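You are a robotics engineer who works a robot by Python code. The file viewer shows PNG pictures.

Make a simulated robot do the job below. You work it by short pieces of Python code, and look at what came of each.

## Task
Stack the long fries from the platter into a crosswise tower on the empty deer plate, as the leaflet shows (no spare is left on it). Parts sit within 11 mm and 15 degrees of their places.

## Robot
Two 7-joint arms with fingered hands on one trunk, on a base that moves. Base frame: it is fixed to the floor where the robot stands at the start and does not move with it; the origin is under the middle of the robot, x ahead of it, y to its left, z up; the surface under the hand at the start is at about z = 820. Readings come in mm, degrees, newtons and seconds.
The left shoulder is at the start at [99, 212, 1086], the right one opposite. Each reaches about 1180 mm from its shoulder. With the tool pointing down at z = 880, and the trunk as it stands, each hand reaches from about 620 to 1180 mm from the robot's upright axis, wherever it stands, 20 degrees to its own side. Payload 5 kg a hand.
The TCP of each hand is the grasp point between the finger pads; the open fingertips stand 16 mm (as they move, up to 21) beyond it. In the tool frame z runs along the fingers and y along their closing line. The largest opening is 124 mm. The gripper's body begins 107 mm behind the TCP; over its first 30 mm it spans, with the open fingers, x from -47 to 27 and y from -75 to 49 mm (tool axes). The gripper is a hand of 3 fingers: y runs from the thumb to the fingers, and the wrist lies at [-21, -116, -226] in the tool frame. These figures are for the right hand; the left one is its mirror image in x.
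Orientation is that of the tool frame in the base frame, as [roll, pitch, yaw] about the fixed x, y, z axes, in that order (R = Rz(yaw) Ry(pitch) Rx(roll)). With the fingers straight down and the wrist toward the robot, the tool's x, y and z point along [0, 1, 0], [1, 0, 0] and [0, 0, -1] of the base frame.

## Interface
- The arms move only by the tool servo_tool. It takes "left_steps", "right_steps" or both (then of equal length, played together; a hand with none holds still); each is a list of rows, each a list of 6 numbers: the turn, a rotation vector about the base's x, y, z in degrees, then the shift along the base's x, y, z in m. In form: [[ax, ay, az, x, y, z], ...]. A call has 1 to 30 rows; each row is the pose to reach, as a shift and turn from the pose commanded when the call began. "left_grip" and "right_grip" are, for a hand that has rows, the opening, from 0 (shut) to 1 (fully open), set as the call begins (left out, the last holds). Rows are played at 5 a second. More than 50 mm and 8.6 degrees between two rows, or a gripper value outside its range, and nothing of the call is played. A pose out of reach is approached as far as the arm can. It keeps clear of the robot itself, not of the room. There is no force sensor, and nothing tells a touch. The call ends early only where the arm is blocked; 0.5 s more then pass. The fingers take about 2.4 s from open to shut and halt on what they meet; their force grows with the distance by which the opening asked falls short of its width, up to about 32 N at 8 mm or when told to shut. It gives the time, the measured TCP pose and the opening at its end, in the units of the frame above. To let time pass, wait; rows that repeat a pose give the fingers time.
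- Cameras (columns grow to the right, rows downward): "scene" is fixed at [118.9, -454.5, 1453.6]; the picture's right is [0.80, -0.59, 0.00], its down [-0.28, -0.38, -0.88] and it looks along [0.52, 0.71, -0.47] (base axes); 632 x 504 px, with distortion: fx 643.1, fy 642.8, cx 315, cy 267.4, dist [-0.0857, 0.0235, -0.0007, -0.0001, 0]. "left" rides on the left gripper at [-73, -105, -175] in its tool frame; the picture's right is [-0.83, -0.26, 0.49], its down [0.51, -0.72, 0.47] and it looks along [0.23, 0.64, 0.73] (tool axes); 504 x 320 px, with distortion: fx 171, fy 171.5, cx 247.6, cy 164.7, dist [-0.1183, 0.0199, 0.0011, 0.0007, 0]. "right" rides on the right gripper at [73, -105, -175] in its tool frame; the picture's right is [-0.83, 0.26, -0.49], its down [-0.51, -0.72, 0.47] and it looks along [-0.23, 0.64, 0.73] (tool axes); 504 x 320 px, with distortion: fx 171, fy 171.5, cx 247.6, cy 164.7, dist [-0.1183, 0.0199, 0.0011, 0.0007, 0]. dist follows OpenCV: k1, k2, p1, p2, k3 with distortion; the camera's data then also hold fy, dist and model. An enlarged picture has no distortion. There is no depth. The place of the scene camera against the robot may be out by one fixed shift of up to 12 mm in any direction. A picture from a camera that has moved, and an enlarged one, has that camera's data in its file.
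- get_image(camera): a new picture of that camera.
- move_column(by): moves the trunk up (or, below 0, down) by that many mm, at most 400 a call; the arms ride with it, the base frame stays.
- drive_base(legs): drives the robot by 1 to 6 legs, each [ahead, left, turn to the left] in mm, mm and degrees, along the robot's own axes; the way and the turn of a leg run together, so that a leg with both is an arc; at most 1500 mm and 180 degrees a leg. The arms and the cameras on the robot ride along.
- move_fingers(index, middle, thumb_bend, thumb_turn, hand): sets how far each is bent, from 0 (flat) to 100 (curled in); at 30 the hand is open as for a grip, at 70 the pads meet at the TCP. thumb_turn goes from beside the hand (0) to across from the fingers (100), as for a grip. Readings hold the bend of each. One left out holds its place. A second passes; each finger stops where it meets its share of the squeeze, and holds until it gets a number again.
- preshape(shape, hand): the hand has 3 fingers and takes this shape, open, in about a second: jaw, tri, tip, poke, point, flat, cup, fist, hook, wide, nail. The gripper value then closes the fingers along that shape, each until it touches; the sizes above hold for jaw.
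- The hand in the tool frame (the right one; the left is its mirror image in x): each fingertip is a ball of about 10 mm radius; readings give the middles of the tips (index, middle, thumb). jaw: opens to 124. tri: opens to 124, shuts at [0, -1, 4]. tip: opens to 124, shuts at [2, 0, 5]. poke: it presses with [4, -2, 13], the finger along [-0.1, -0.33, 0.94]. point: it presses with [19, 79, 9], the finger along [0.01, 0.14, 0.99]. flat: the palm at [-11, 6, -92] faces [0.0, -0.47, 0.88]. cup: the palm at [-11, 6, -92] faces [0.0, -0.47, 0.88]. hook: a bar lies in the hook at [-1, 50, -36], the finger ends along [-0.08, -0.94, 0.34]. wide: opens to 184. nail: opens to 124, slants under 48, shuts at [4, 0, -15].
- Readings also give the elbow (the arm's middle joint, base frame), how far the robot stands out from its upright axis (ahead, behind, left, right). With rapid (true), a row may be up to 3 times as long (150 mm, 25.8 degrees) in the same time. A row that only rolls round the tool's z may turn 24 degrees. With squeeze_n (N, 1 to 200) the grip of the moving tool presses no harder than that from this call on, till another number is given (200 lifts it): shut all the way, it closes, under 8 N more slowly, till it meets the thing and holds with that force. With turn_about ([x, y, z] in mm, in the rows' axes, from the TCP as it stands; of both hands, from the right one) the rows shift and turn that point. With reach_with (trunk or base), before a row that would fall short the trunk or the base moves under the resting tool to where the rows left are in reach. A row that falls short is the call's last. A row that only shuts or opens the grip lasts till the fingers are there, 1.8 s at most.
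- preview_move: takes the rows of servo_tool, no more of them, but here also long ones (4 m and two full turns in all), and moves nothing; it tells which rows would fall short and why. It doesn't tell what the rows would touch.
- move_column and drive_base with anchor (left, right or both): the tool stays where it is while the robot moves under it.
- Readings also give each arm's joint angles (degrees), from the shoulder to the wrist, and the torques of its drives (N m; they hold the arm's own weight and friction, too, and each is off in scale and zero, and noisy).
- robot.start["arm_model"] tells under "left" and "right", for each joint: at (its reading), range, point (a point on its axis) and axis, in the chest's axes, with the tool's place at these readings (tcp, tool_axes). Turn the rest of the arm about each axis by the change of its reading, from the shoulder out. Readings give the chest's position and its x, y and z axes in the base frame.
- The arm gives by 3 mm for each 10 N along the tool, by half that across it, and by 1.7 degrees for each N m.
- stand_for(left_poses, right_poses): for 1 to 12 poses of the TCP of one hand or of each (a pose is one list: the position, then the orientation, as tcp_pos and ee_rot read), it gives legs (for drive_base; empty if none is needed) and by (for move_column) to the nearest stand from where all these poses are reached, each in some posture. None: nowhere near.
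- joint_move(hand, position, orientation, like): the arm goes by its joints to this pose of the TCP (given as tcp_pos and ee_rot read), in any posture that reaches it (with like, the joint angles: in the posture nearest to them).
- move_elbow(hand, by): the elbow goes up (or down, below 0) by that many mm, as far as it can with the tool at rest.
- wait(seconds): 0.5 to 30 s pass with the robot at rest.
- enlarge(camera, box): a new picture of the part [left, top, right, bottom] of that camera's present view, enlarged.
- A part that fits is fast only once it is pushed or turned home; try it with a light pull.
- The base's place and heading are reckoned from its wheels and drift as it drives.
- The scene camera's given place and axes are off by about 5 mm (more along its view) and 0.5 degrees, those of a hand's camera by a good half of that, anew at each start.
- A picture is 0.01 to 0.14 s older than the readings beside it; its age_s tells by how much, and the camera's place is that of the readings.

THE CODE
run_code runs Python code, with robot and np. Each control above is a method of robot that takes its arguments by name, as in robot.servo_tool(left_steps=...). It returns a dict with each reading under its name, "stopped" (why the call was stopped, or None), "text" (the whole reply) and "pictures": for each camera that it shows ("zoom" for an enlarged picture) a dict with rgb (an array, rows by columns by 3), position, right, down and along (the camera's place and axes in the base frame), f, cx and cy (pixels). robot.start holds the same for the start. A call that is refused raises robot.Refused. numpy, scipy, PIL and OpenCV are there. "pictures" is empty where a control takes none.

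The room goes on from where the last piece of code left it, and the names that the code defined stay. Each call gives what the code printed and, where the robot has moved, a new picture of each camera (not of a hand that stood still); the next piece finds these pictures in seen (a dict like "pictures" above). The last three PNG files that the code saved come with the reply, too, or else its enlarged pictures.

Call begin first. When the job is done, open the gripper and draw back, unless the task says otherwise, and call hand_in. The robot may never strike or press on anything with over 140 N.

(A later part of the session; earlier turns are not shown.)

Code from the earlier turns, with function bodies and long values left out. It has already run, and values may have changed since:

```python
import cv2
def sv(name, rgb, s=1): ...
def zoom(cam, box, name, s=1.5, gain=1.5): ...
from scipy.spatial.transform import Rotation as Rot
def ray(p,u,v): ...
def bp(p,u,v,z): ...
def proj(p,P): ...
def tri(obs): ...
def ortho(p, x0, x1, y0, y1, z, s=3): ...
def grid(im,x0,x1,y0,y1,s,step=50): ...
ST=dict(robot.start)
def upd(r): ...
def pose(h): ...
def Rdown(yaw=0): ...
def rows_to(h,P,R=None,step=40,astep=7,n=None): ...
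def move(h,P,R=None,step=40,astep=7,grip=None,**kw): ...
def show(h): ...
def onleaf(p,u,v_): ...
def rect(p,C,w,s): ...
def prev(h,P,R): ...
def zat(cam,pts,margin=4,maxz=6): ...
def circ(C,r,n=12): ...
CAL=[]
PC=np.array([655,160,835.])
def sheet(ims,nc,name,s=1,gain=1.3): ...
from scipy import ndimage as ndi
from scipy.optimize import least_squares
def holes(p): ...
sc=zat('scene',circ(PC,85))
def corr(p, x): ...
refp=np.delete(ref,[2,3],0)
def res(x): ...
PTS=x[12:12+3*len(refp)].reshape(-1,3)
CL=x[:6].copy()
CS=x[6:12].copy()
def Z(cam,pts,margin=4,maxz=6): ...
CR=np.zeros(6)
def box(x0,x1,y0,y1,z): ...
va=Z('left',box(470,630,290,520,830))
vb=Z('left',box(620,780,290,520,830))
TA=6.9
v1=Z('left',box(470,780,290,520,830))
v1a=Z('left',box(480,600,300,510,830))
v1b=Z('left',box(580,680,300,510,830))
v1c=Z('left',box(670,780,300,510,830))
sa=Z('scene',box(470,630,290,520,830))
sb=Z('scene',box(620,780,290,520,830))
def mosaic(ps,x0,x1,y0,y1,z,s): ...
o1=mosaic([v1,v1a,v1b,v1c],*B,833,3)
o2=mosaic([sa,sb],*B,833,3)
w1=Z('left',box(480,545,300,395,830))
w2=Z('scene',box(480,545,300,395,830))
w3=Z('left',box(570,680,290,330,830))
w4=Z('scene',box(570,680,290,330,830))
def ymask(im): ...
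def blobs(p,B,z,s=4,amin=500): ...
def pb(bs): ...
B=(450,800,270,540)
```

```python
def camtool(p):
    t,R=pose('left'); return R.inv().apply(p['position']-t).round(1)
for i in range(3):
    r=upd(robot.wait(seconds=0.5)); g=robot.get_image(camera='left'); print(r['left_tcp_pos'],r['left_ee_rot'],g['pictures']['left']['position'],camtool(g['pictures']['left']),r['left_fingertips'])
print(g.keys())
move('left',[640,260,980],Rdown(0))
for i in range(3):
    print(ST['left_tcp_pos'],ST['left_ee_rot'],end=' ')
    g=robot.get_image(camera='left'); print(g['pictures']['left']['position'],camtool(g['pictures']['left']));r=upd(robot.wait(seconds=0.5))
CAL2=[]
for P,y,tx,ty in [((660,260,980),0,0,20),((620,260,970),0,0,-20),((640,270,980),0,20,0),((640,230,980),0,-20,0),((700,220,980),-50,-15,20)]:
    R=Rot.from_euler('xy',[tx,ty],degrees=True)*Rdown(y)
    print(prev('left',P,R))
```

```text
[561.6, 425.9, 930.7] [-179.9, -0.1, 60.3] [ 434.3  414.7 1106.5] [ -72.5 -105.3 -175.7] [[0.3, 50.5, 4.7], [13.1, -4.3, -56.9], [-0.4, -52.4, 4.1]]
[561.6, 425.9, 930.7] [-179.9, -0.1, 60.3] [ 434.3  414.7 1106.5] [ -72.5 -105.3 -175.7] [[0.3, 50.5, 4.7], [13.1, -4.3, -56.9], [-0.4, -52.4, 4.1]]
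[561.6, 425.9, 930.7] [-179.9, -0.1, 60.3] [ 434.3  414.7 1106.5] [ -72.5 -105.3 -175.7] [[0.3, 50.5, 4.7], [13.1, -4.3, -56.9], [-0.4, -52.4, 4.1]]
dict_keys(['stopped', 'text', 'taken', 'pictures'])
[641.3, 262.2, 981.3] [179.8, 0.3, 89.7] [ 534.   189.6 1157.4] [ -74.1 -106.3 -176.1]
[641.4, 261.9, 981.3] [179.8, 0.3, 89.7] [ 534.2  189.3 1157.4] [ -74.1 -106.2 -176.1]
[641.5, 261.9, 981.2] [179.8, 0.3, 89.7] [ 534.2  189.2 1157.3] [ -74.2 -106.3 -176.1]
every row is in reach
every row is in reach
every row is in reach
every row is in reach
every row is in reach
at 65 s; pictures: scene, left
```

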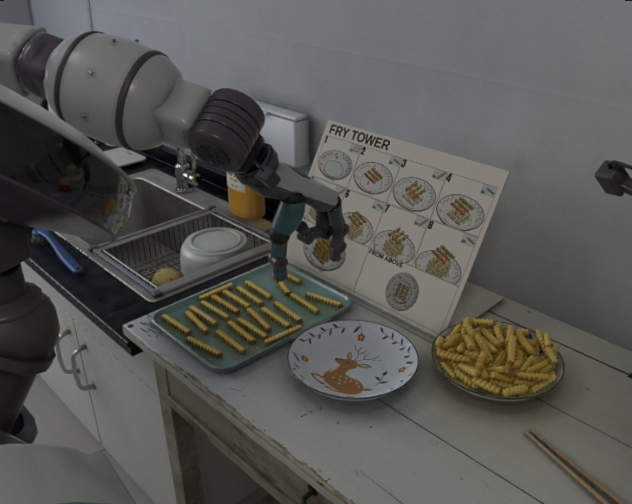

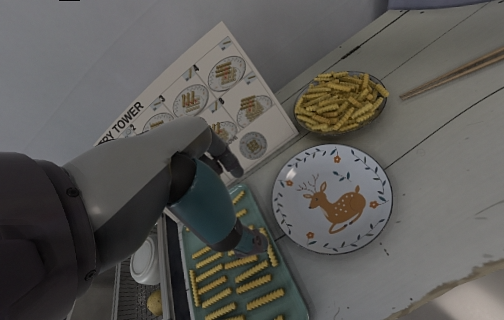

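```python
for P,y,tx,ty in [((660,260,980),0,0,20),((620,260,970),0,0,-20),((640,270,980),0,20,0),((640,230,980),0,-20,0),((700,220,980),-50,-15,20)]:
    R=Rot.from_euler('xy',[tx,ty],degrees=True)*Rdown(y)
    move('left',P,R); upd(robot.wait(seconds=0.5)); show('left')
    CAL2.append(zat('left',circ(PC,80)))
move('left',[640,260,980],Rdown(-30))
sheet([c['rgb'] for c in CAL2],3,'a.png')
views=CAL+CAL2+[sc]; H=[holes(p) for p in views]
OBS=[]
for vi,(p,hh) in enumerate(zip(views,H)):
    if len(hh)==0: continue
    pc=corr(p,CS if p['cam']=='scene' else CL); uv=proj(pc,PTS); hh=np.array(hh)
    d=np.linalg.norm(uv[:,None]-hh[None],axis=2); sh=np.median((hh[d.argmin(1)]-uv),0)
    d=np.linalg.norm(uv[:,None]+sh-hh[None],axis=2)
    print(vi,sh.round(1),d.min(1).round(1))
    for j in range(len(PTS)):
        if d[j].min()<3.5: OBS.append((vi,j,*hh[d[j].argmin()]))
x0=np.concatenate([CL,CS,PTS.ravel(),np.zeros(6*(len(views)-1))])
sol=least_squares(res,x0,loss='soft_l1')
x=sol.x; print('cl',x[:6].round(2),'cs',x[6:12].round(2)); PTS2=x[12:12+3*len(refp)].reshape(-1,3);print(PTS2.round(1)); print(x[12+3*len(refp):].reshape(-1,6).round(2))
print(np.sqrt(np.mean(sol.fun[:2*len(OBS)]**2))*.3)
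cov=np.linalg.inv(sol.jac.T@sol.jac); print(np.sqrt(np.diag(cov))[:18].round(2))
```

```text
left [661.6, 259.6, 979.8] [-160.2, -0.3, 89.7] w 85.4 j [-0.6, 129.1, 39.2, 115.6, 102.7, -62.7, 51.3] el [305.8, 566.8, 1337.6] t 67.0
left [619.1, 260.9, 967.9] [162.6, 0.3, 90.3] w 85.4 j [7.1, 111.4, 31.6, 143.8, 45.3, -60.0, 86.9] el [217.3, 651.3, 1248.4] t 69.2
left [641.1, 269.5, 981.3] [179.9, -19.8, 90.0] w 85.4 j [5.6, 133.0, 34.8, 132.0, 71.4, -67.2, 72.4] el [292.8, 547.4, 1378.2] t 71.0
left [638.7, 231.3, 980.4] [-180.0, 19.7, 89.9] w 85.4 j [4.0, 111.8, 36.6, 130.5, 80.8, -45.3, 70.4] el [223.5, 647.5, 1246.5] t 73.2
left [702.3, 218.8, 979.9] [-178.1, 25.1, 43.0] w 85.4 j [-22.1, 120.9, 57.0, 100.7, 138.7, -54.0, -16.3] el [336.2, 606.3, 1223.1] t 75.6
0 [1.3 1. ] [0.3 0.4 0.1 0.1 0.  0.  0.1 0.1 0.  0.5 0.1 0.1 0.3]
1 [1.1 0.5] [ 0.3 70.9  0.1  0.   0.   0.   0.   0.   0.   0.1  0.   0.   0.1]
2 [-1.8 -0.8] [0.8 1.  0.2 0.2 0.1 0.1 0.  0.1 0.1 0.7 0.2 0.3 1. ]
3 [-0.  -0.6] [0.2 0.1 0.1 0.  0.  0.  0.  0.  0.  0.1 0.  0.  0.2]
4 [1.  0.8] [99.6  0.2  0.1  0.1  0.1  0.   0.   0.   0.   0.1  0.   0.1  0.5]
5 [-0.5 -0.5] [0.3 0.3 0.1 0.1 0.1 0.  0.  0.  0.  0.2 0.1 0.1 0.3]
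6 [-0.2 -2.2] [0.4 0.2 0.1 0.1 0.1 0.  0.  0.  0.  0.2 0.1 0.1 0.2]
7 [-2.5  0.9] [0.2 0.7 0.  0.1 0.  0.1 0.  0.1 0.  0.7 0.1 0.1 0.2]
8 [-4.5 -2.4] [ 1.4 73.5  0.3  0.5  0.1  0.1  0.1  0.2  0.1  1.6  0.3  0.3  1.2]
9 [-1.4 -0.3] [1.1 1.6 0.3 0.4 0.1 0.1 0.1 0.1 0.1 1.3 0.3 0.2 1. ]
10 [-2.  -0.6] [0.6 1.1 0.2 0.3 0.  0.1 0.1 0.2 0.1 1.2 0.2 0.2 0.7]
11 [ 0.2 -1. ] [0.4 0.4 0.1 0.1 0.1 0.  0.  0.  0.  0.3 0.1 0.1 0.5]
12 [-1.1 -1. ] [ 0.5 79.9  0.2  0.2  0.   0.   0.   0.1  0.   0.3  0.1  0.2  0.6]
13 [0. 0.] [ 0.  0.  0.  0.  0.  0.  0.  0.  0. 74.  0.  0.  0.]
cl [ 2.15 -1.11 -0.98 -0.07 -0.05  0.01] cs [ 1.62 -0.75  9.63 -0.33  0.1   0.39]
[[705.7 108.9 837.9]
 [711.8 213.7 838.1]
 [636.  134.6 829.4]
 [632.9 126.2 829.4]
 [632.8 144.3 829.5]
 [630.8 153.1 829.5]
 [624.5 147.3 829.5]
 [626.8 161.7 829.5]
 [620.4 155.9 829.5]
 [600.7 107.8 838. ]
 [614.  150.1 829.5]
 [616.2 166.5 829.5]
 [602.5 223.1 838.2]]
[[-0.21 -0.38  0.72  0.05 -0.08 -0.02]
 [-0.2  -0.18  0.46  0.07 -0.07  0.02]
 [ 0.05  0.16 -0.59 -0.02  0.04  0.01]
 [-0.04  0.13  0.   -0.05 -0.01 -0.02]
 [-0.12 -0.12  0.39  0.03 -0.05 -0.  ]
 [ 0.04  0.1   0.23  0.    0.01  0.05]
 [ 0.1   0.39  0.52 -0.1  -0.02 -0.02]
 [ 0.79 -0.45  0.13  0.07  0.05 -0.02]
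 [ 0.25  0.31 -1.56 -0.06  0.18  0.01]
 [-0.19 -0.21 -1.02  0.04 -0.03 -0.03]
 [ 0.14  0.   -0.32 -0.01  0.05  0.  ]
 [-0.22  0.02 -0.05 -0.01 -0.05 -0.01]
 [ 0.03  0.12 -0.23 -0.02  0.03  0.02]]
0.0453516491810075
[0.77 0.71 1.09 0.11 0.13 0.14 2.94 3.18 4.65 0.18 0.17 0.16 0.44 0.53
 1.29 0.44 0.41 1.27]
at 77 s; pictures: scene, left, a.png
```

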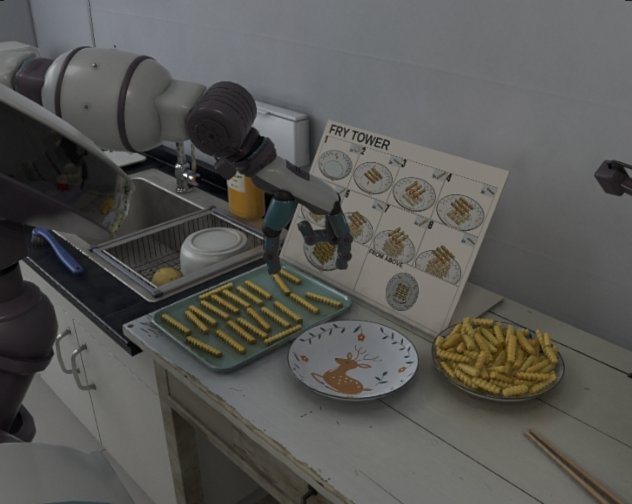

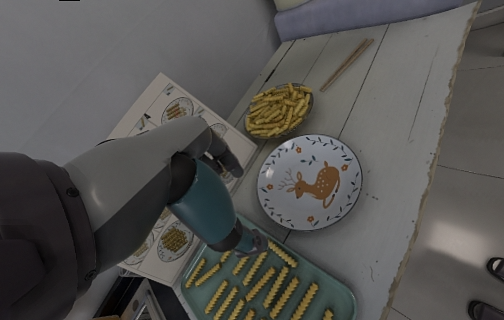

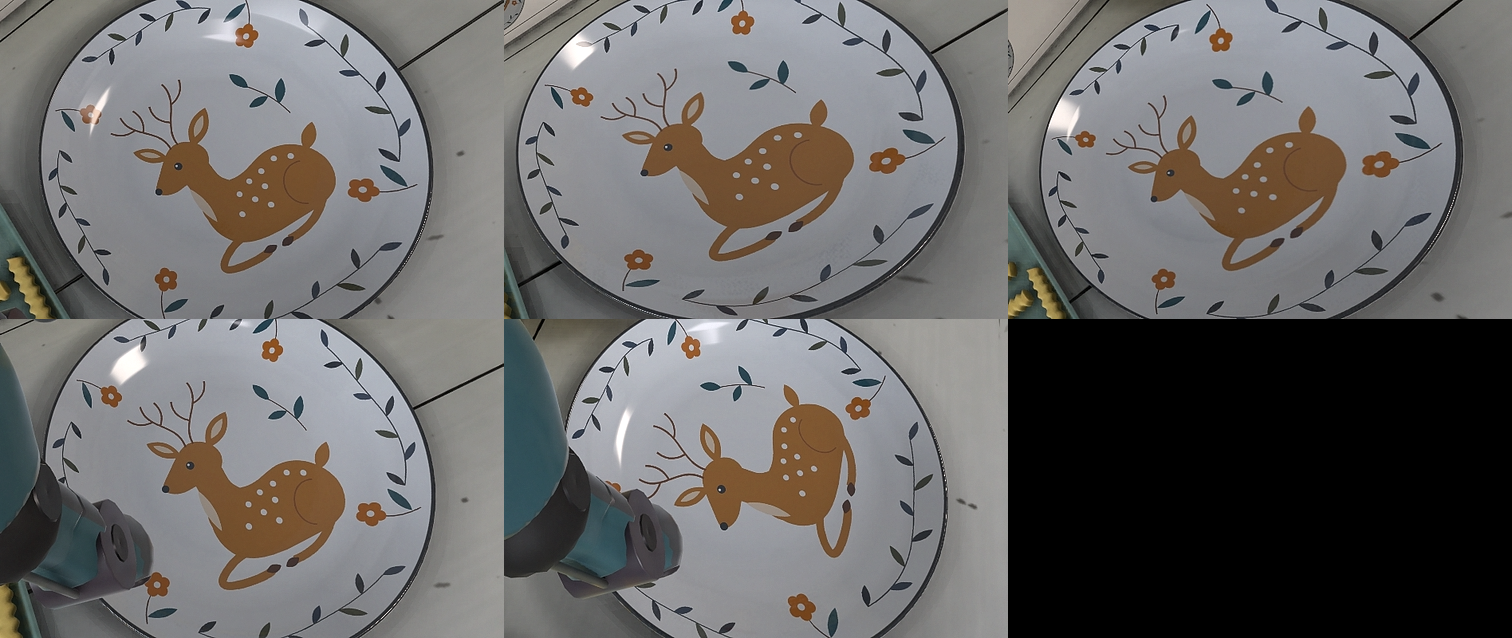

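```python
CL=x[:6].copy(); CS=x[6:12].copy(); PTS=PTS2; TC=np.array([653.1,165.3])
allv=CAL+CAL2
def camR(p): 
    A=np.stack([p['right'],p['down'],p['along']],1);return Rot.from_matrix(A)
CPOS=np.mean([p['R'].inv().apply(p['position']-p['tcp']) for p in allv],0)
CROT=Rot.concatenate([p['R'].inv()*camR(p) for p in allv]).mean()
print(CPOS)
def tool_from(p):  # p: raw picture of left camera
    R=camR(p)*CROT.inv(); return np.array(p['position'])-R.apply(CPOS),R
def tp():
    p=robot.get_image(camera='left')['pictures']['left']; return tool_from(p)
def yawof(R):
    y=R.apply([0,1,0]); return np.degrees(np.arctan2(y[1],y[0]))
def Z(cam,pts,margin=4,maxz=6):
    z=zat(cam,pts,margin,maxz)
    q=corr(z,{'left':CL,'scene':CS,'right':CR}[cam])
    if cam=='left': q['tcp'],q['R']=tool_from(z)
    return q
t,R=tp(); t2,R2=pose('left'); CMD={'P':(t+t2)/2,'R':Rot.concatenate([R,R2]).mean()}
ERR=[]
def go(P,R=None,step=40,astep=7,grip=None,hold=0,quiet=True,**kw):
    P=np.asarray(P,float); R=CMD['R'] if R is None else (Rdown(R) if np.isscalar(R) else R)
    rv=(R*CMD['R'].inv()).as_rotvec(degrees=True); d=P-CMD['P']
    n=max(1,int(np.ceil(max(np.linalg.norm(d)/step,np.linalg.norm(rv)/astep))))
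    rows=[list(rv*(i+1)/n)+list(d*(i+1)/n/1000) for i in range(n)]
    rows+= [rows[-1]]*hold
    a={'left_steps':rows}
    if grip is not None: a['left_grip']=grip
    r=upd(robot.servo_tool(**a,**kw))
    CMD['P']=P.copy(); CMD['R']=R
    t,Rm=pose('left'); e=t-P; er=(Rm*R.inv()).as_rotvec(degrees=True); ERR.append(np.r_[e,er])
    if r['stopped'] or np.linalg.norm(e)>4.5 or 'short' in r['text']:
        print(r['text']); raise RuntimeError('move off')
    if not quiet: print('at',P.round(1),'err',e.round(1),er.round(1),'w',r['left_gripper_width'])
    return r
def endpts(c,ang,z=831.5,L=50,W=14):
    d=np.array([np.cos(np.radians(ang)),np.sin(np.radians(ang))]); n=np.array([-d[1],d[0]])
    return np.array([[*(np.array(c[:2])+a*d+b*n),z] for a in (-L,L) for b in (-W,W)])
go([560,430,930],-91.5,quiet=False); show('left')
go([548,430,880],-91.5,quiet=False,grip=0.67,hold=2); show('left')
h1=Z('left',endpts((520,430),-91.5,L=62,W=25))
pb(blobs(h1,(480,560,375,490),831.5))
sv('a.png',np.clip(h1['rgb']*1.5,0,255),2)
print(tp()[0]-CMD['P'])
```

```text
[ -73.1946744  -105.16562037 -176.29072015]
at [560. 430. 930.] err [-0.6 -0.9 -0.6] [-0.  -0.4 -0.5] w 85.4
left [559.4, 429.1, 929.4] [-180.0, -0.4, -2.0] w 85.4 j [-3.2, 96.1, 42.5, 109.2, 130.5, -78.5, -72.0] el [165.2, 688.2, 1142.3] t 79.2
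at [548. 430. 880.] err [ 1.  -1.1  0.7] [ 0.3 -0.  -0.4] w 83.8
left [549.0, 428.9, 880.7] [-179.7, 0.0, -1.9] w 83.8 j [-5.3, 94.2, 39.6, 111.0, 127.5, -75.1, -73.7] el [157.0, 686.1, 1121.9] t 80.2
[538.3 438.8] ang -82.4 L 75.9 W 10.8
[519.5 427.4] ang -90.5 L 76.6 W 11.0
[487.7 439.7] ang -81.9 L 73.0 W 10.1
[ 1.35113499 -2.33261622  0.21381004]
at 80 s; pictures: scene, left, a.png
```

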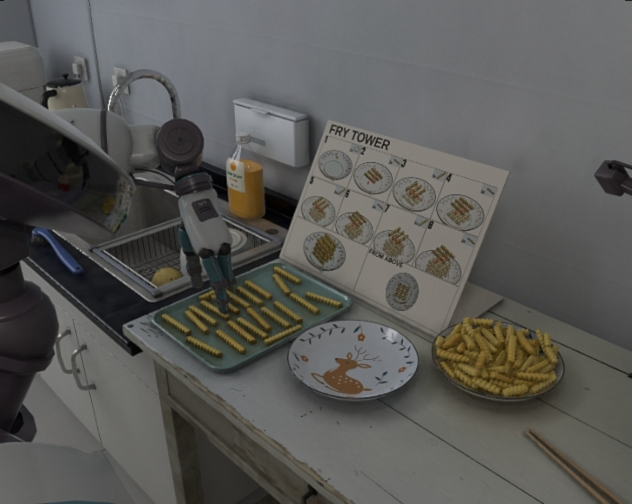

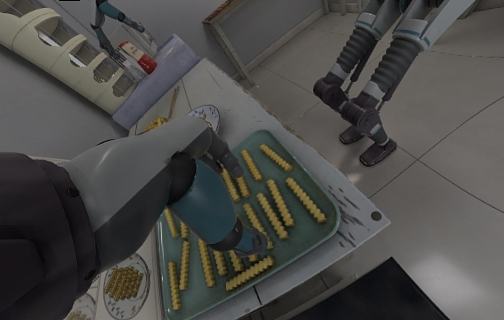

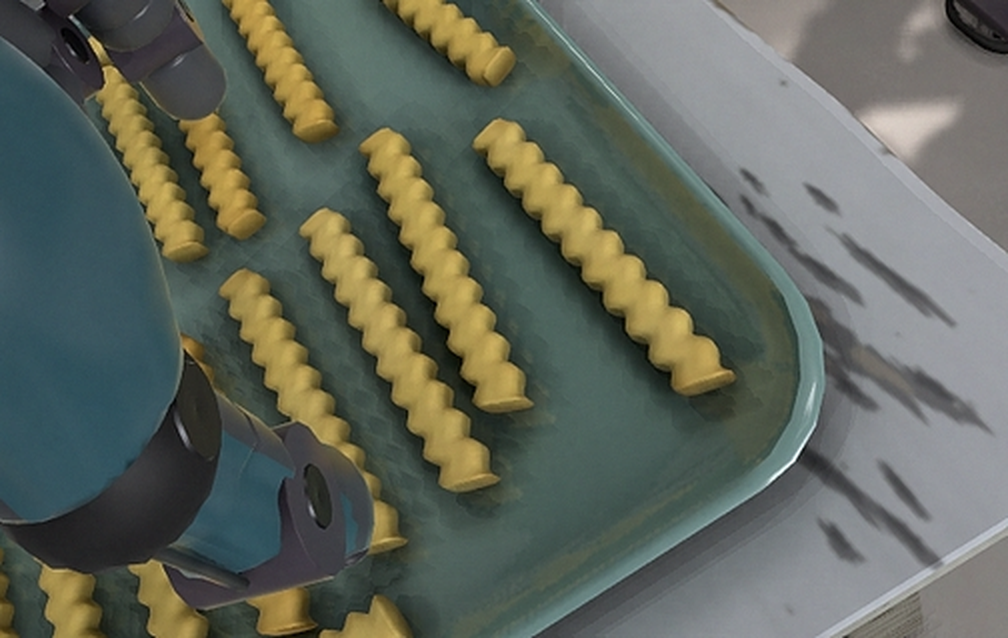

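```python
def relcmd(p,P):  # point seen in picture p -> commanded frame
    return CMD['P']+CMD['R'].apply(p['R'].inv().apply(np.asarray(P,float)-p['tcp']))
def dirv(a): return np.array([np.cos(np.radians(a)),np.sin(np.radians(a)),0])
def look(c,ang,name='a.png',L=62,W=22,z=835):
    pts=endpts(c,ang,z,L,W); pts=np.vstack([pts,pts+[0,0,15]])
    a=Z('left',pts); b=Z('scene',pts)
    ia=cv2.resize(np.asarray(a['rgb']),None,fx=1.575,fy=1.575,interpolation=cv2.INTER_CUBIC)
    if name: sheet([ia,b['rgb']],2,name,1.15,1.6)
    return a,b
f=relcmd(h1,[519.5,427.4,831.5]); print(f)
ang=-90.5+(-91.5-yawof(h1['R'])); print(ang)
T=f+0.9*dirv(ang)
go([T[0],T[1],865],ang,quiet=False)
go([T[0],T[1],848],ang,step=8,quiet=False)
a,b=look(f,ang); print(a['tcp'],ST['left_fingertips'])
```

```text
[518.01532044 429.21960651 831.37380315]
-90.03644835803341
at [518.  428.3 865. ] err [ 1.3 -1.4 -0.4] [ 0.4 -0.2 -0.4] w 83.8
at [518.  428.3 848. ] err [-0.8 -0.5  0.8] [ 0.4 -0.2 -0.4] w 83.8
[516.76778112 427.12088244 848.10231466] [[0.3, 50.5, 4.7], [13.3, -4.2, -56.2], [-0.4, -51.9, 4.0]]
at 83 s; pictures: scene, left, a.png
```

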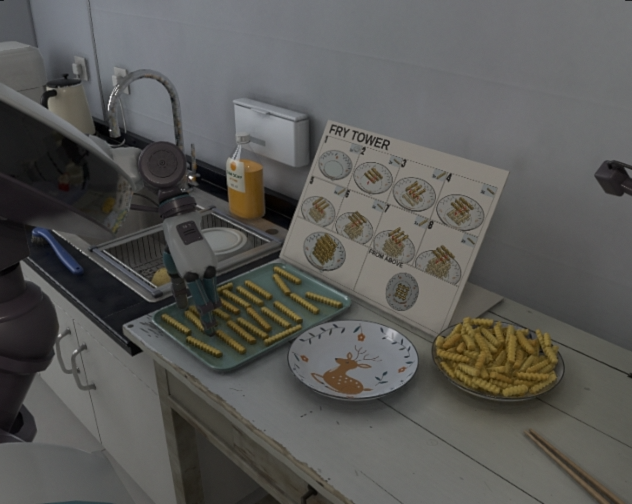

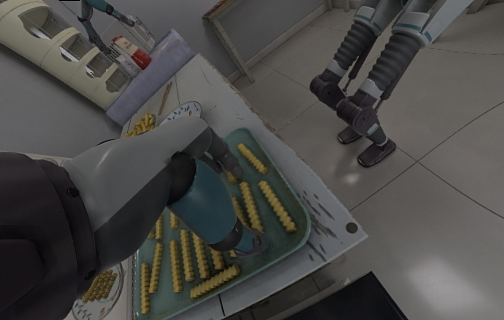

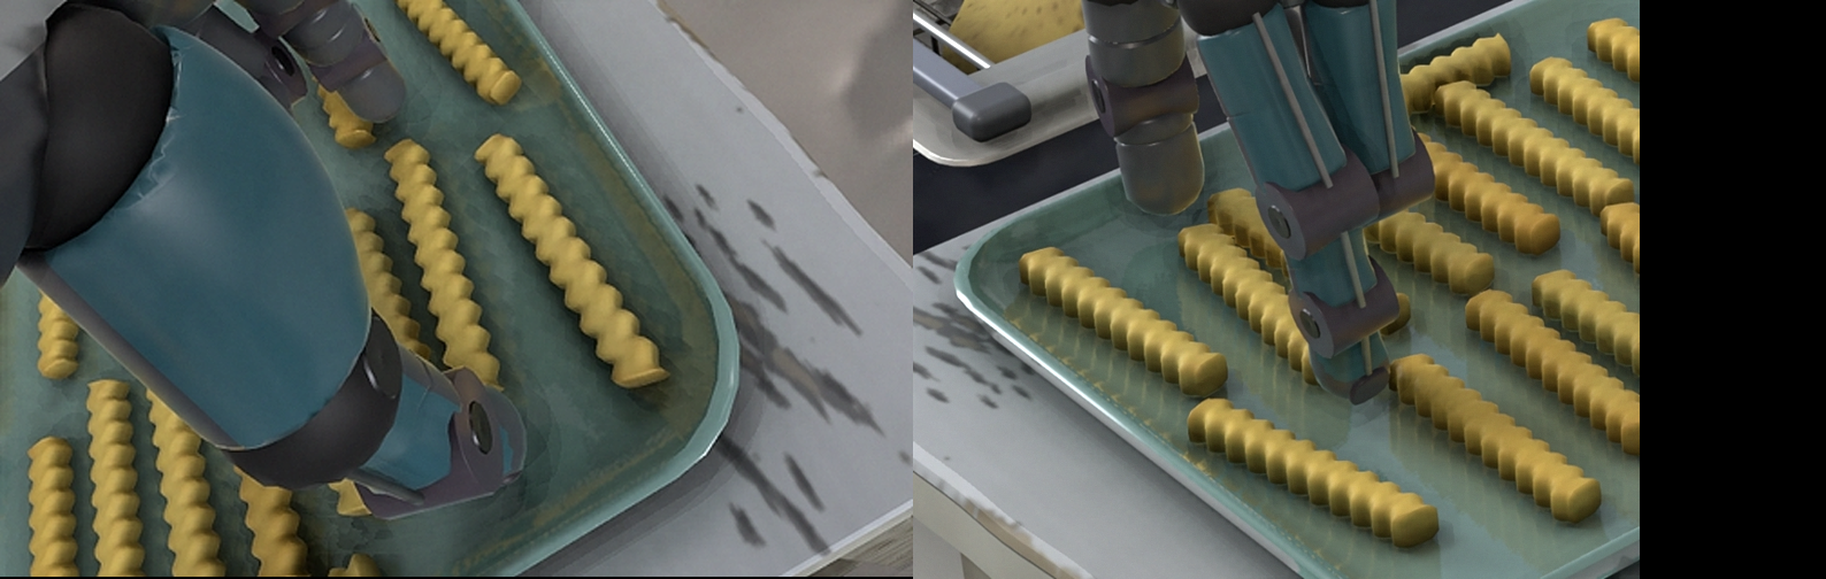

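```python
def tips(t,R): return np.array([t+R.apply(q) for q in (ST['left_fingertips'][0],ST['left_fingertips'][2])])
def frybox(c,ang,w=5.3,h=5.3,L=37.5):
    d=dirv(ang);n=dirv(ang+90)
    return np.array([np.array(c)+a*d+b*n+[0,0,e] for a in (-L,L) for b in (-w,w) for e in (-h,h)])
EDG=[(0,1),(2,3),(4,5),(6,7),(0,2),(1,3),(4,6),(5,7),(0,4),(1,5),(2,6),(3,7)]
def overlay(p,balls=(),boxes=(),s=2,gain=1.6):
    im=cv2.resize(np.clip(p['rgb']*gain,0,255).astype(np.uint8),None,fx=s,fy=s,interpolation=cv2.INTER_CUBIC)
    f=lambda uv:tuple(int(round(((v+.5)*s-.5)*8)) for v in uv)
    for c in balls:
        d=c-p['position'];d/=np.linalg.norm(d);e1=np.cross(d,[0,0,1.]);e1/=np.linalg.norm(e1);e2=np.cross(d,e1)
        a=np.linspace(0,2*np.pi,40);uv=proj(p,c+10*(np.outer(np.cos(a),e1)+np.outer(np.sin(a),e2)))
        for i in range(0,39,2): cv2.line(im,f(uv[i]),f(uv[i+1]),(255,0,0),1,cv2.LINE_AA,3)
    for bx in boxes:
        uv=proj(p,bx)
        for i,j in EDG: cv2.line(im,f(uv[i]),f(uv[j]),(0,80,255),1,cv2.LINE_AA,3)
    return im
tt=tips(a['tcp'],a['R']); print(tt)
fb=frybox([518.5,429,831.5],-90.3)
sv('a.png',overlay(a,tt,[fb],2.5)); sv('b.png',overlay(b,tt,[fb],2.2))
```

```text
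[[516.69176684 376.65676253 843.02325734]
 [516.75200279 479.05099431 844.49215789]]
at 83 s; pictures: a.png, b.png
```

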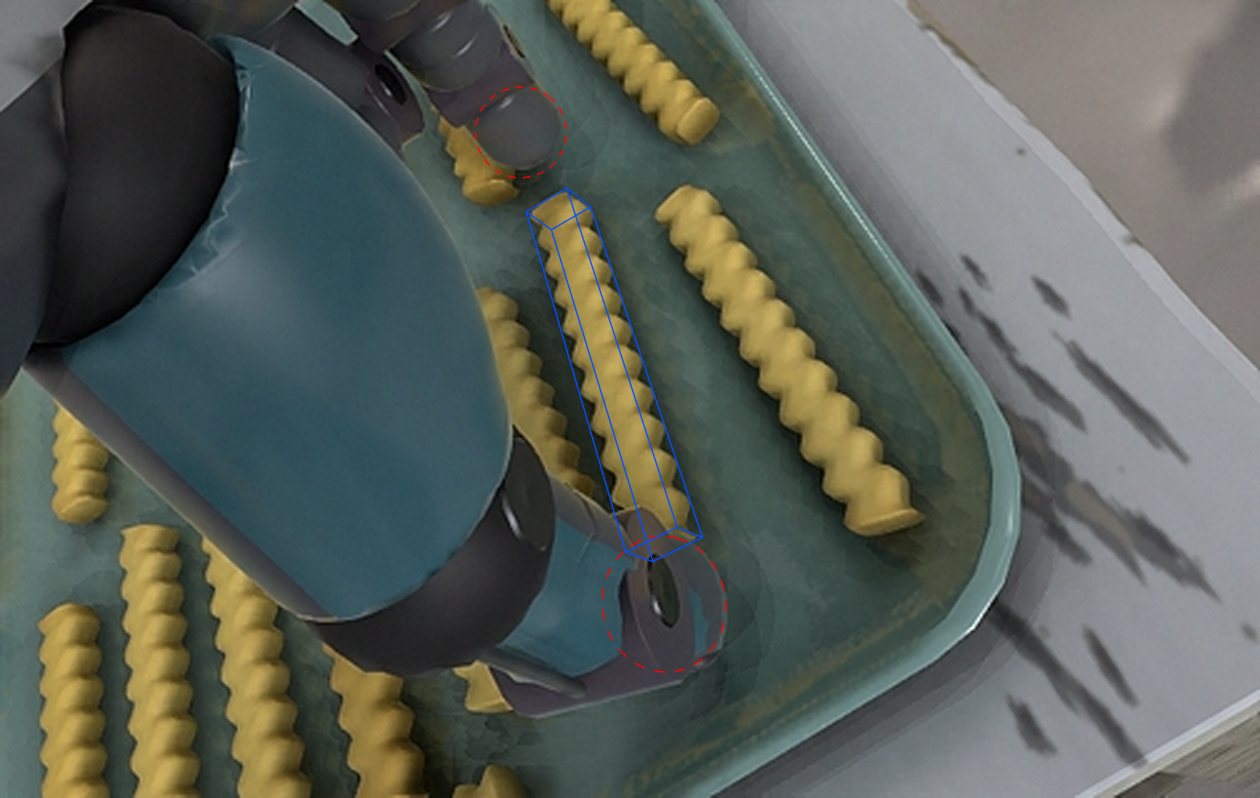

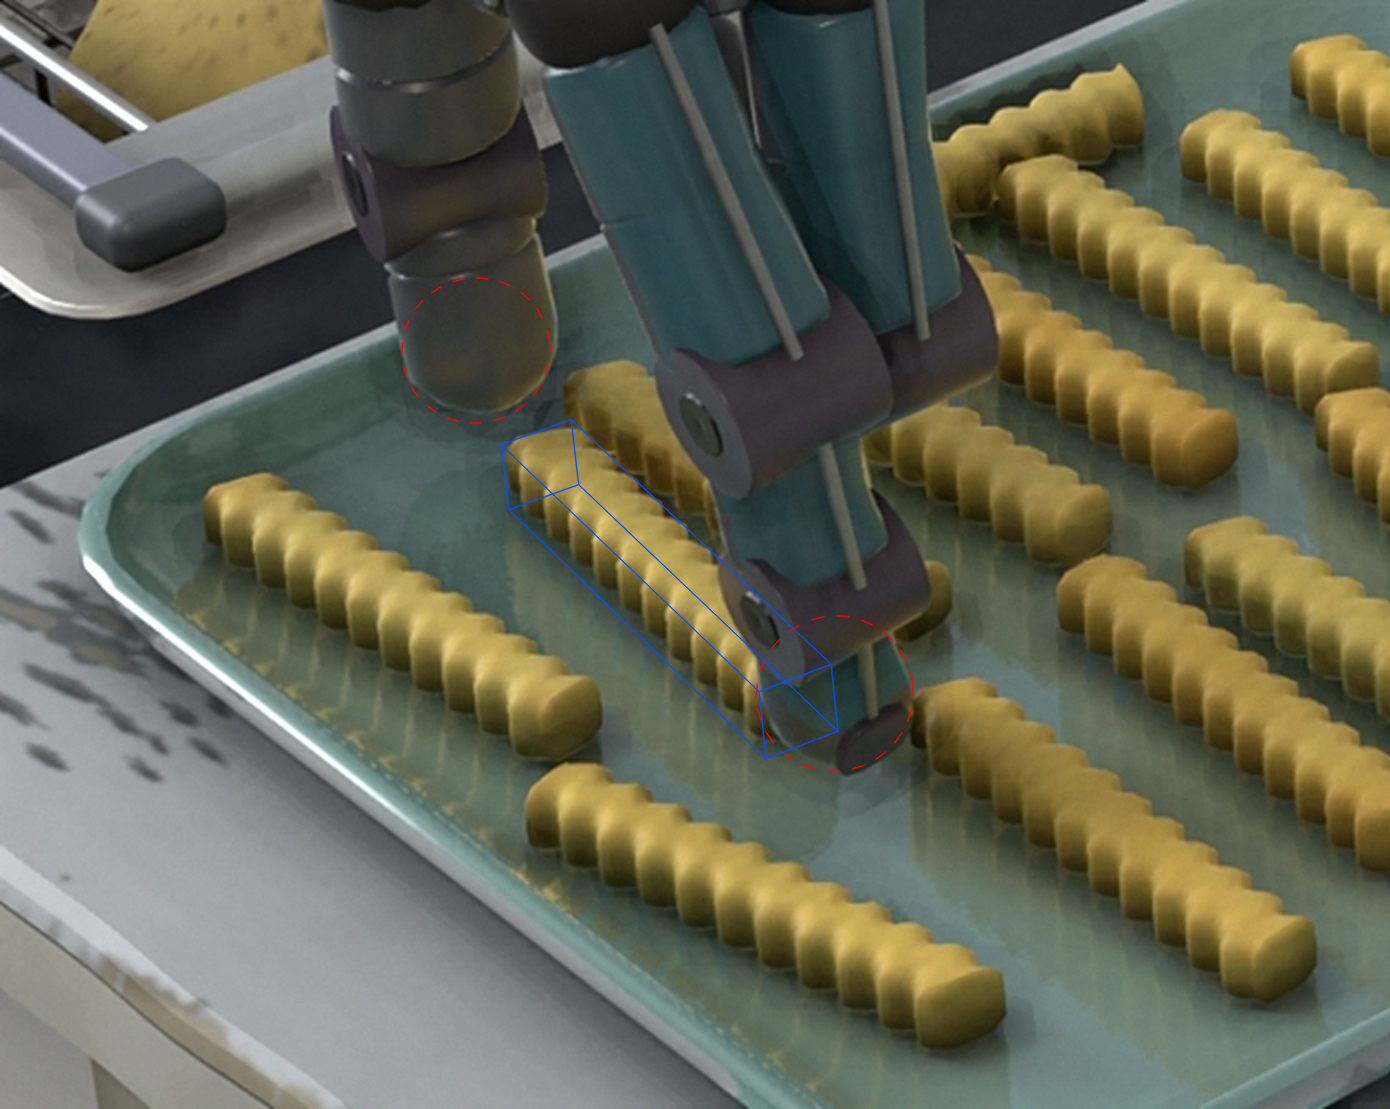

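```python
E=np.array(ERR); print(E.round(2))
er=E[-3:,3:].mean(0); CMD['R']=Rot.from_rotvec(er,degrees=True)*CMD['R']
CMD['P']=CMD['P']+np.array([0,-0.9,0.2])
go([518.5,428.0,841.5],-90.3,step=3,quiet=False)
a,b=look(f,ang,None); tt=tips(a['tcp'],a['R']); print(tt,ST['left_fingertips'])
sv('a.png',overlay(b,[],[],2))
r=go(CMD['P'],grip=0.0,squeeze_n=4,hold=4,quiet=False); print(ST['left_fingertips'],ST['clock'])
a,b=look(f,ang,'b.png')
go(CMD['P']+[0,0,24],step=6,quiet=False); print(ST['left_fingertips'],ST['clock'])
a,b=look(f,ang,'c.png',z=850)
```

```text
[[-0.6  -0.9  -0.6  -0.01 -0.4  -0.5 ]
 [ 1.   -1.1   0.7   0.3  -0.01 -0.4 ]
 [ 1.29 -1.42 -0.4   0.4  -0.2  -0.36]
 [-0.81 -0.52  0.8   0.4  -0.2  -0.36]]
at [518.5 428.  841.5] err [-0.3 -0.2  0.2] [ 0.   0.2 -0.3] w 83.8
[[518.11082532 376.64545947 836.26908378]
 [518.31986148 479.04781294 836.94310686]] [[0.3, 50.5, 4.7], [13.3, -4.2, -56.2], [-0.4, -51.9, 4.0]]
at [518.5 428.  841.5] err [-0.3 -0.2  0.4] [ 0.   0.2 -0.2] w 70.9
[[-1.2, 44.0, 5.0], [12.4, -5.1, -64.4], [0.1, -47.5, 4.3]] 85.6
at [518.5 428.  865.5] err [0.2 0.1 0. ] [ 0.   0.2 -0.2] w 70.9
[[-1.2, 44.0, 5.0], [12.7, -3.6, -65.9], [0.1, -47.5, 4.3]] 86.8
at 87 s; pictures: scene, left, a.png, b.png, c.png
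```

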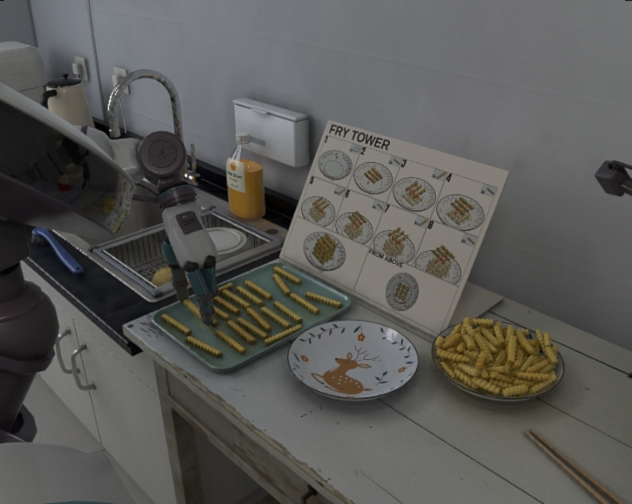

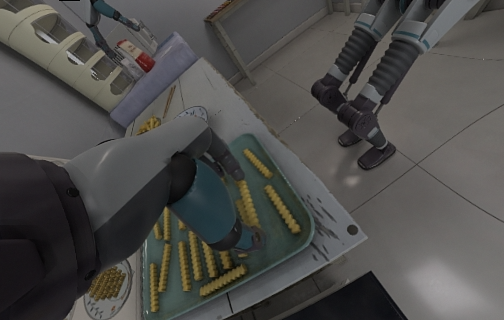

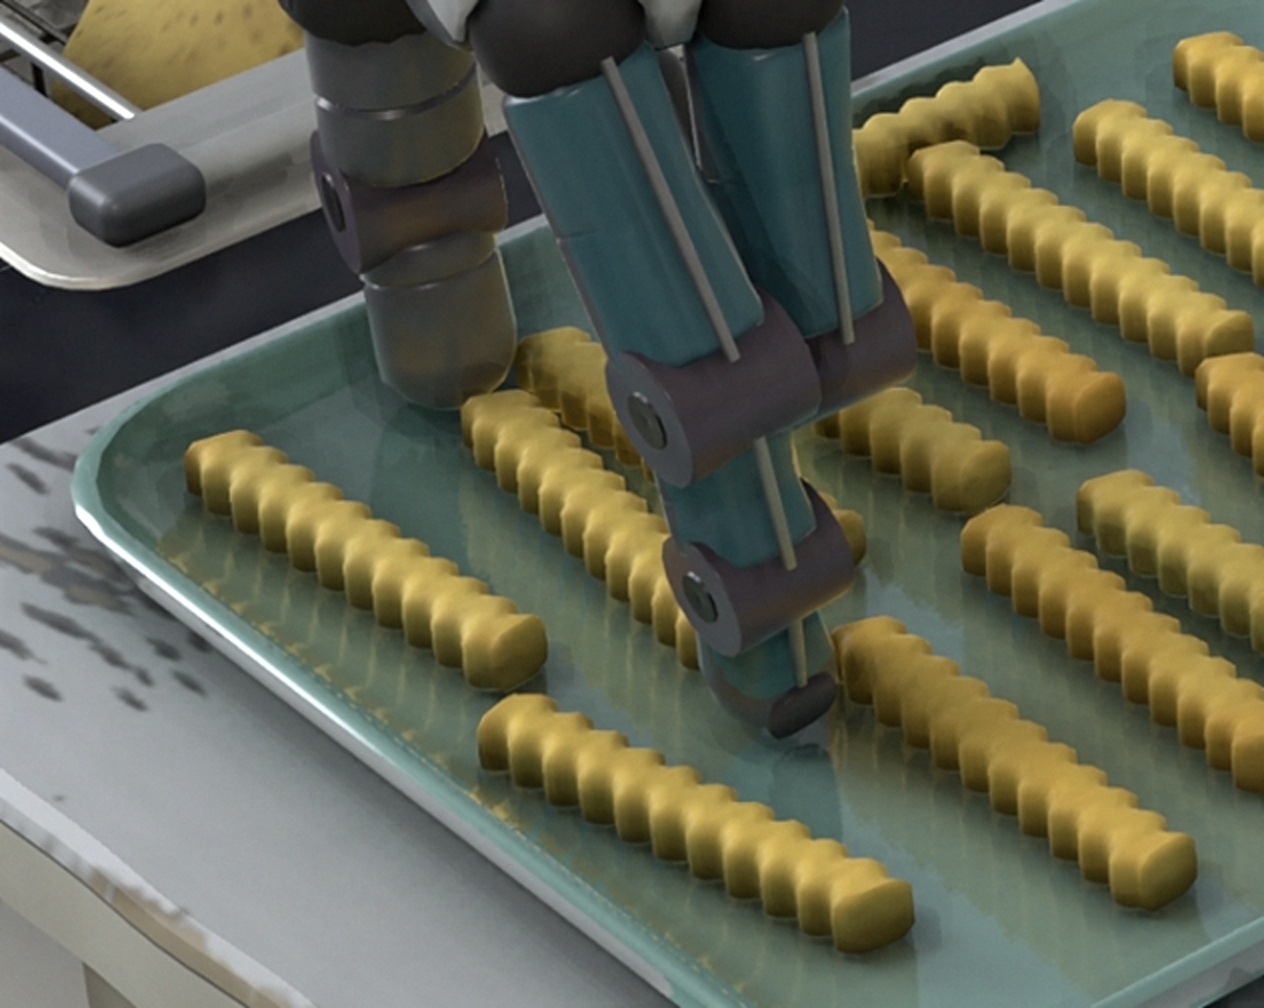

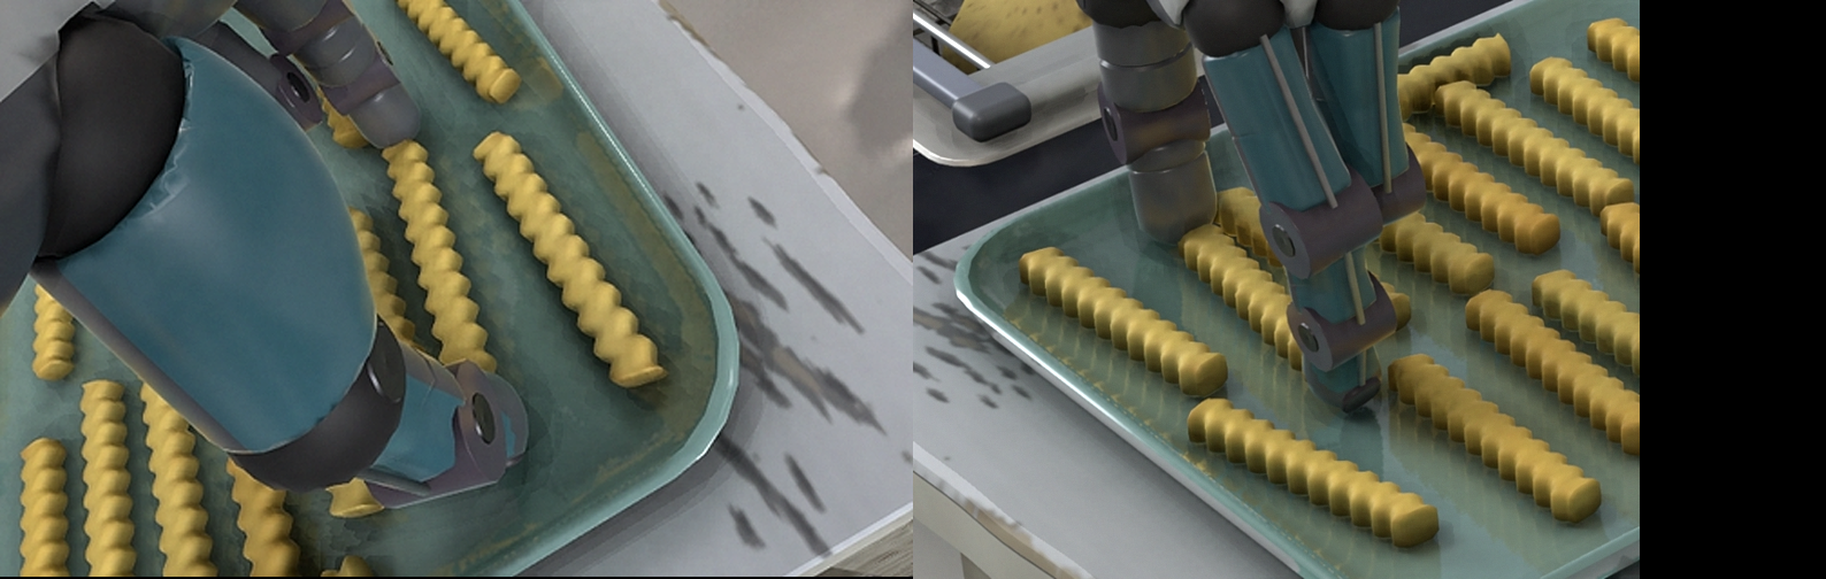

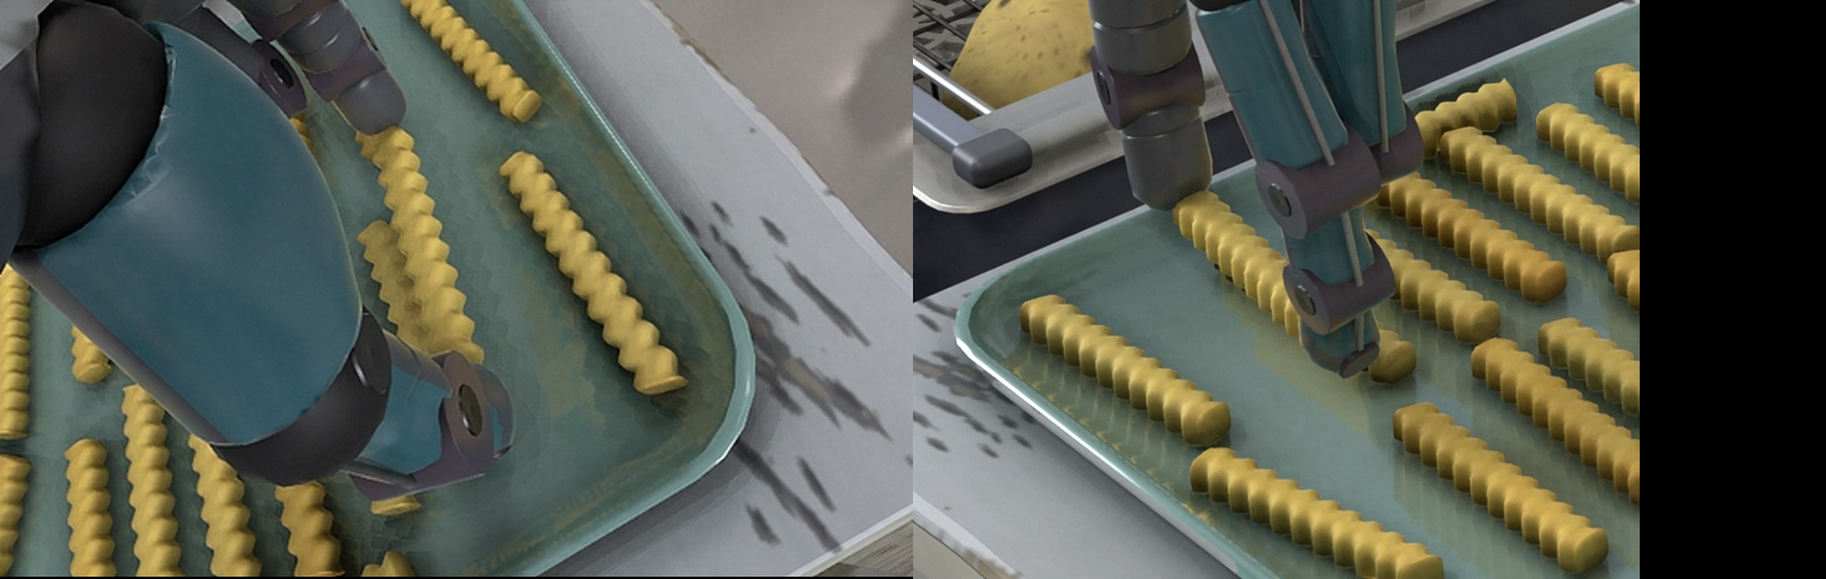

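```python
PITCH=26.1
def slot(layer,k):  # layer 0.., k=-1,0,1
    ang=TA-90 if layer%2==0 else TA
    off=dirv(TA) if layer%2==0 else dirv(TA+90)
    return np.array([*TC,0])+k*PITCH*off, ang
c,ang=slot(0,0); T=c+1.3*dirv(ang)
go([CMD['P'][0],CMD['P'][1],905],step=20)
go([T[0],T[1],905],ang,step=30,quiet=False); show('left')
go([T[0],T[1],851],step=15,quiet=False)
a,b=look(c,ang,None,z=835)
fb=frybox([c[0],c[1],851-10],ang); tt=tips(a['tcp'],a['R'])
sv('a.png',overlay(a,tt,[fb],2)); sv('b.png',overlay(b,[],[],2)); print(a['tcp'])
```

```text
at [653.3 164.  905. ] err [ 0.1 -0.9 -0.3] [-0.   0.3 -0.1] w 70.8
left [653.4, 163.1, 904.7] [-180.0, 0.3, 6.8] w 70.8 j [-17.3, 127.1, 47.2, 112.8, 135.4, -43.6, -50.4] el [360.1, 577.2, 1260.3] t 90.7
at [653.3 164.  851. ] err [1.3 0.4 1. ] [-0.   0.3 -0.1] w 70.8
[654.72202737 163.03673677 851.95589588]
at 92 s; pictures: scene, left, a.png, b.png
```

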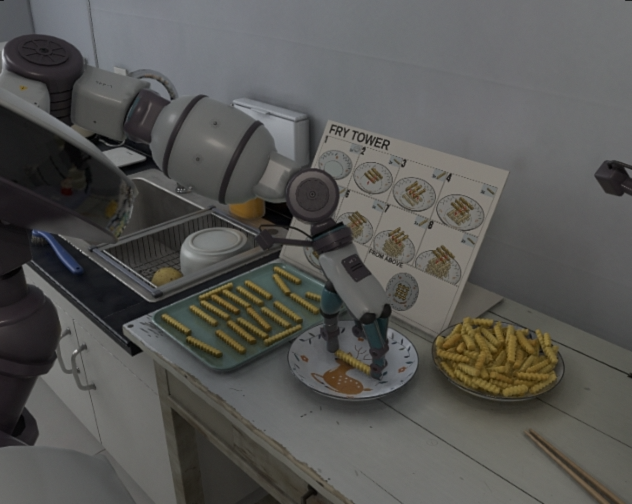

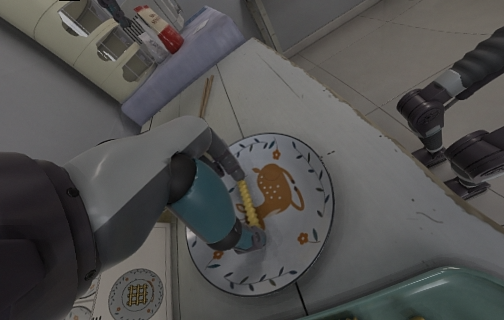

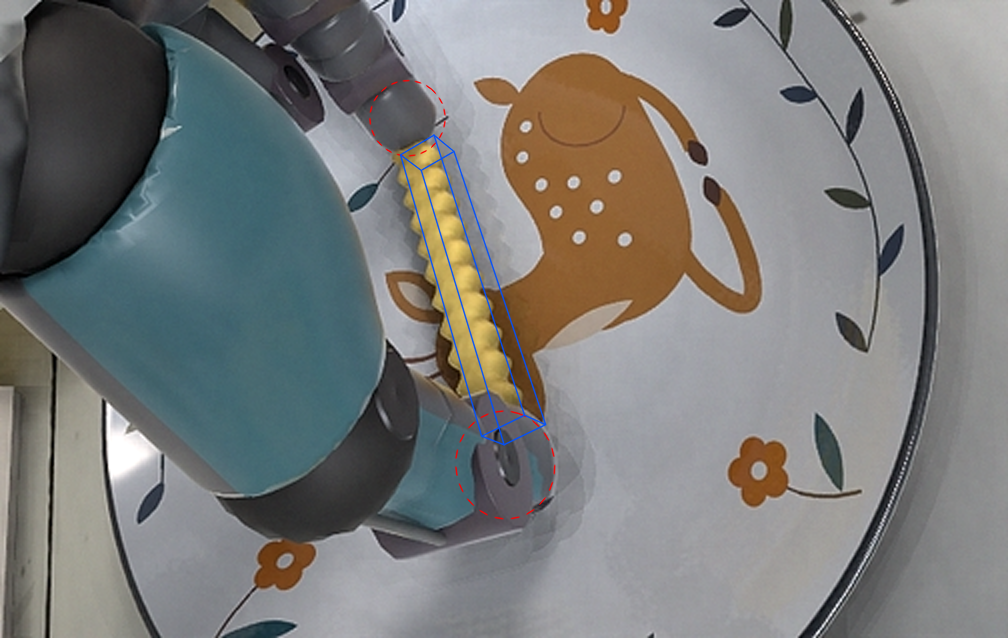

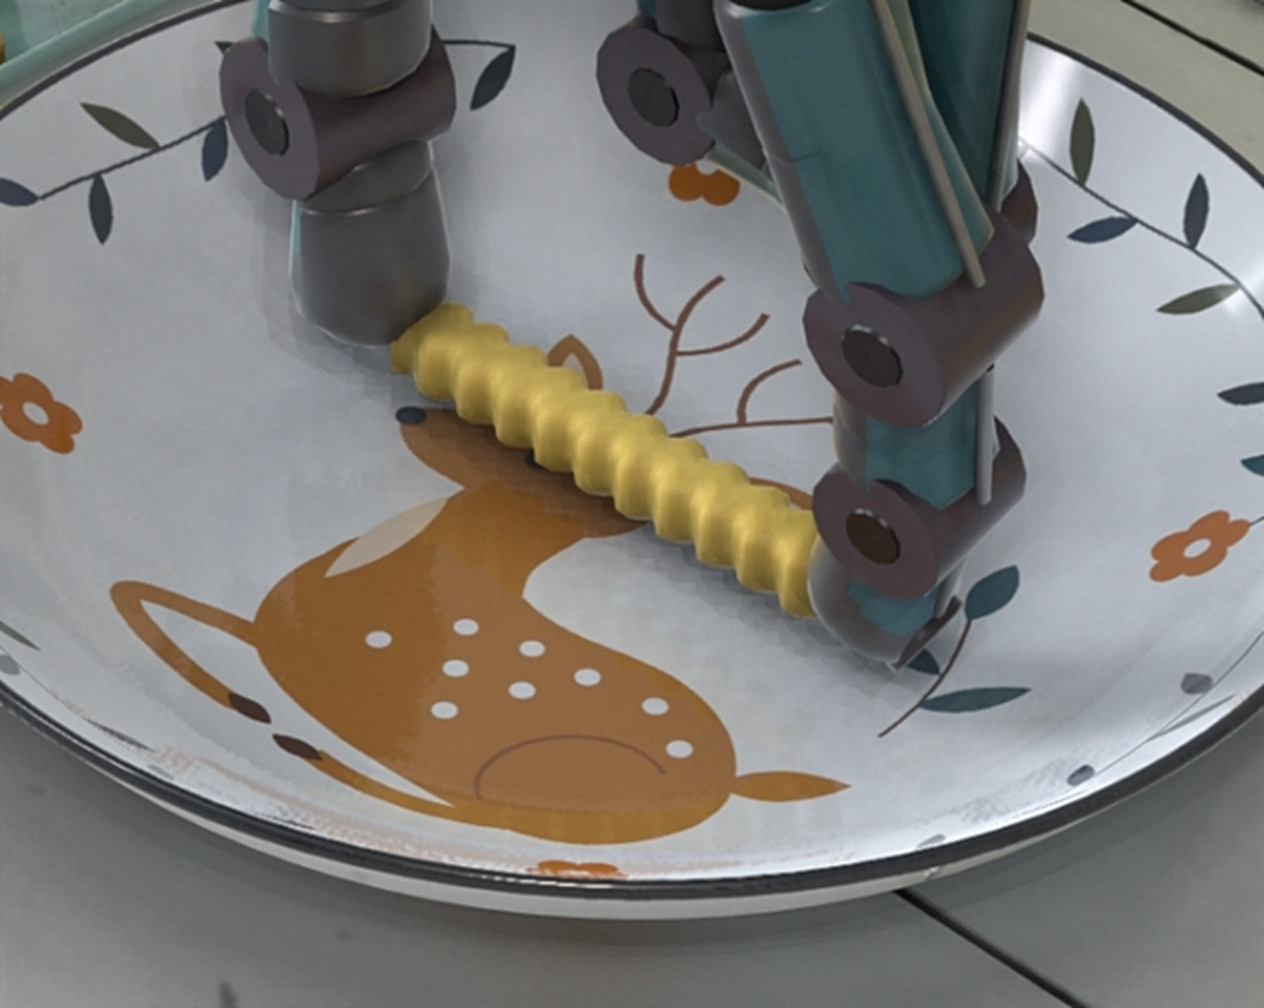

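```python
go(CMD['P']+[-2.3,0,-3],step=3,quiet=False)
a1,b1=look(c,ang,None,z=835)
go(CMD['P']+[0,0,-2],step=3,quiet=False)
a2,b2=look(c,ang,None,z=835)
sheet([b1['rgb'],b2['rgb']],2,'a.png',1.4,1.6); print(a1['tcp'],a2['tcp'],ST['left_fingertips'])
```

```text
at [651. 164. 848.] err [ 0.7 -0.3  0.3] [-0.   0.3 -0.1] w 70.7
at [651. 164. 846.] err [1.2 0.7 0.5] [-0.   0.3 -0.1] w 70.7
[651.991124   164.28621317 847.80828679] [652.65835982 163.49192876 846.46222042] [[-1.2, 44.0, 5.0], [12.6, -4.0, -68.1], [0.7, -47.3, 4.4]]
at 94 s; pictures: scene, left, a.png
```

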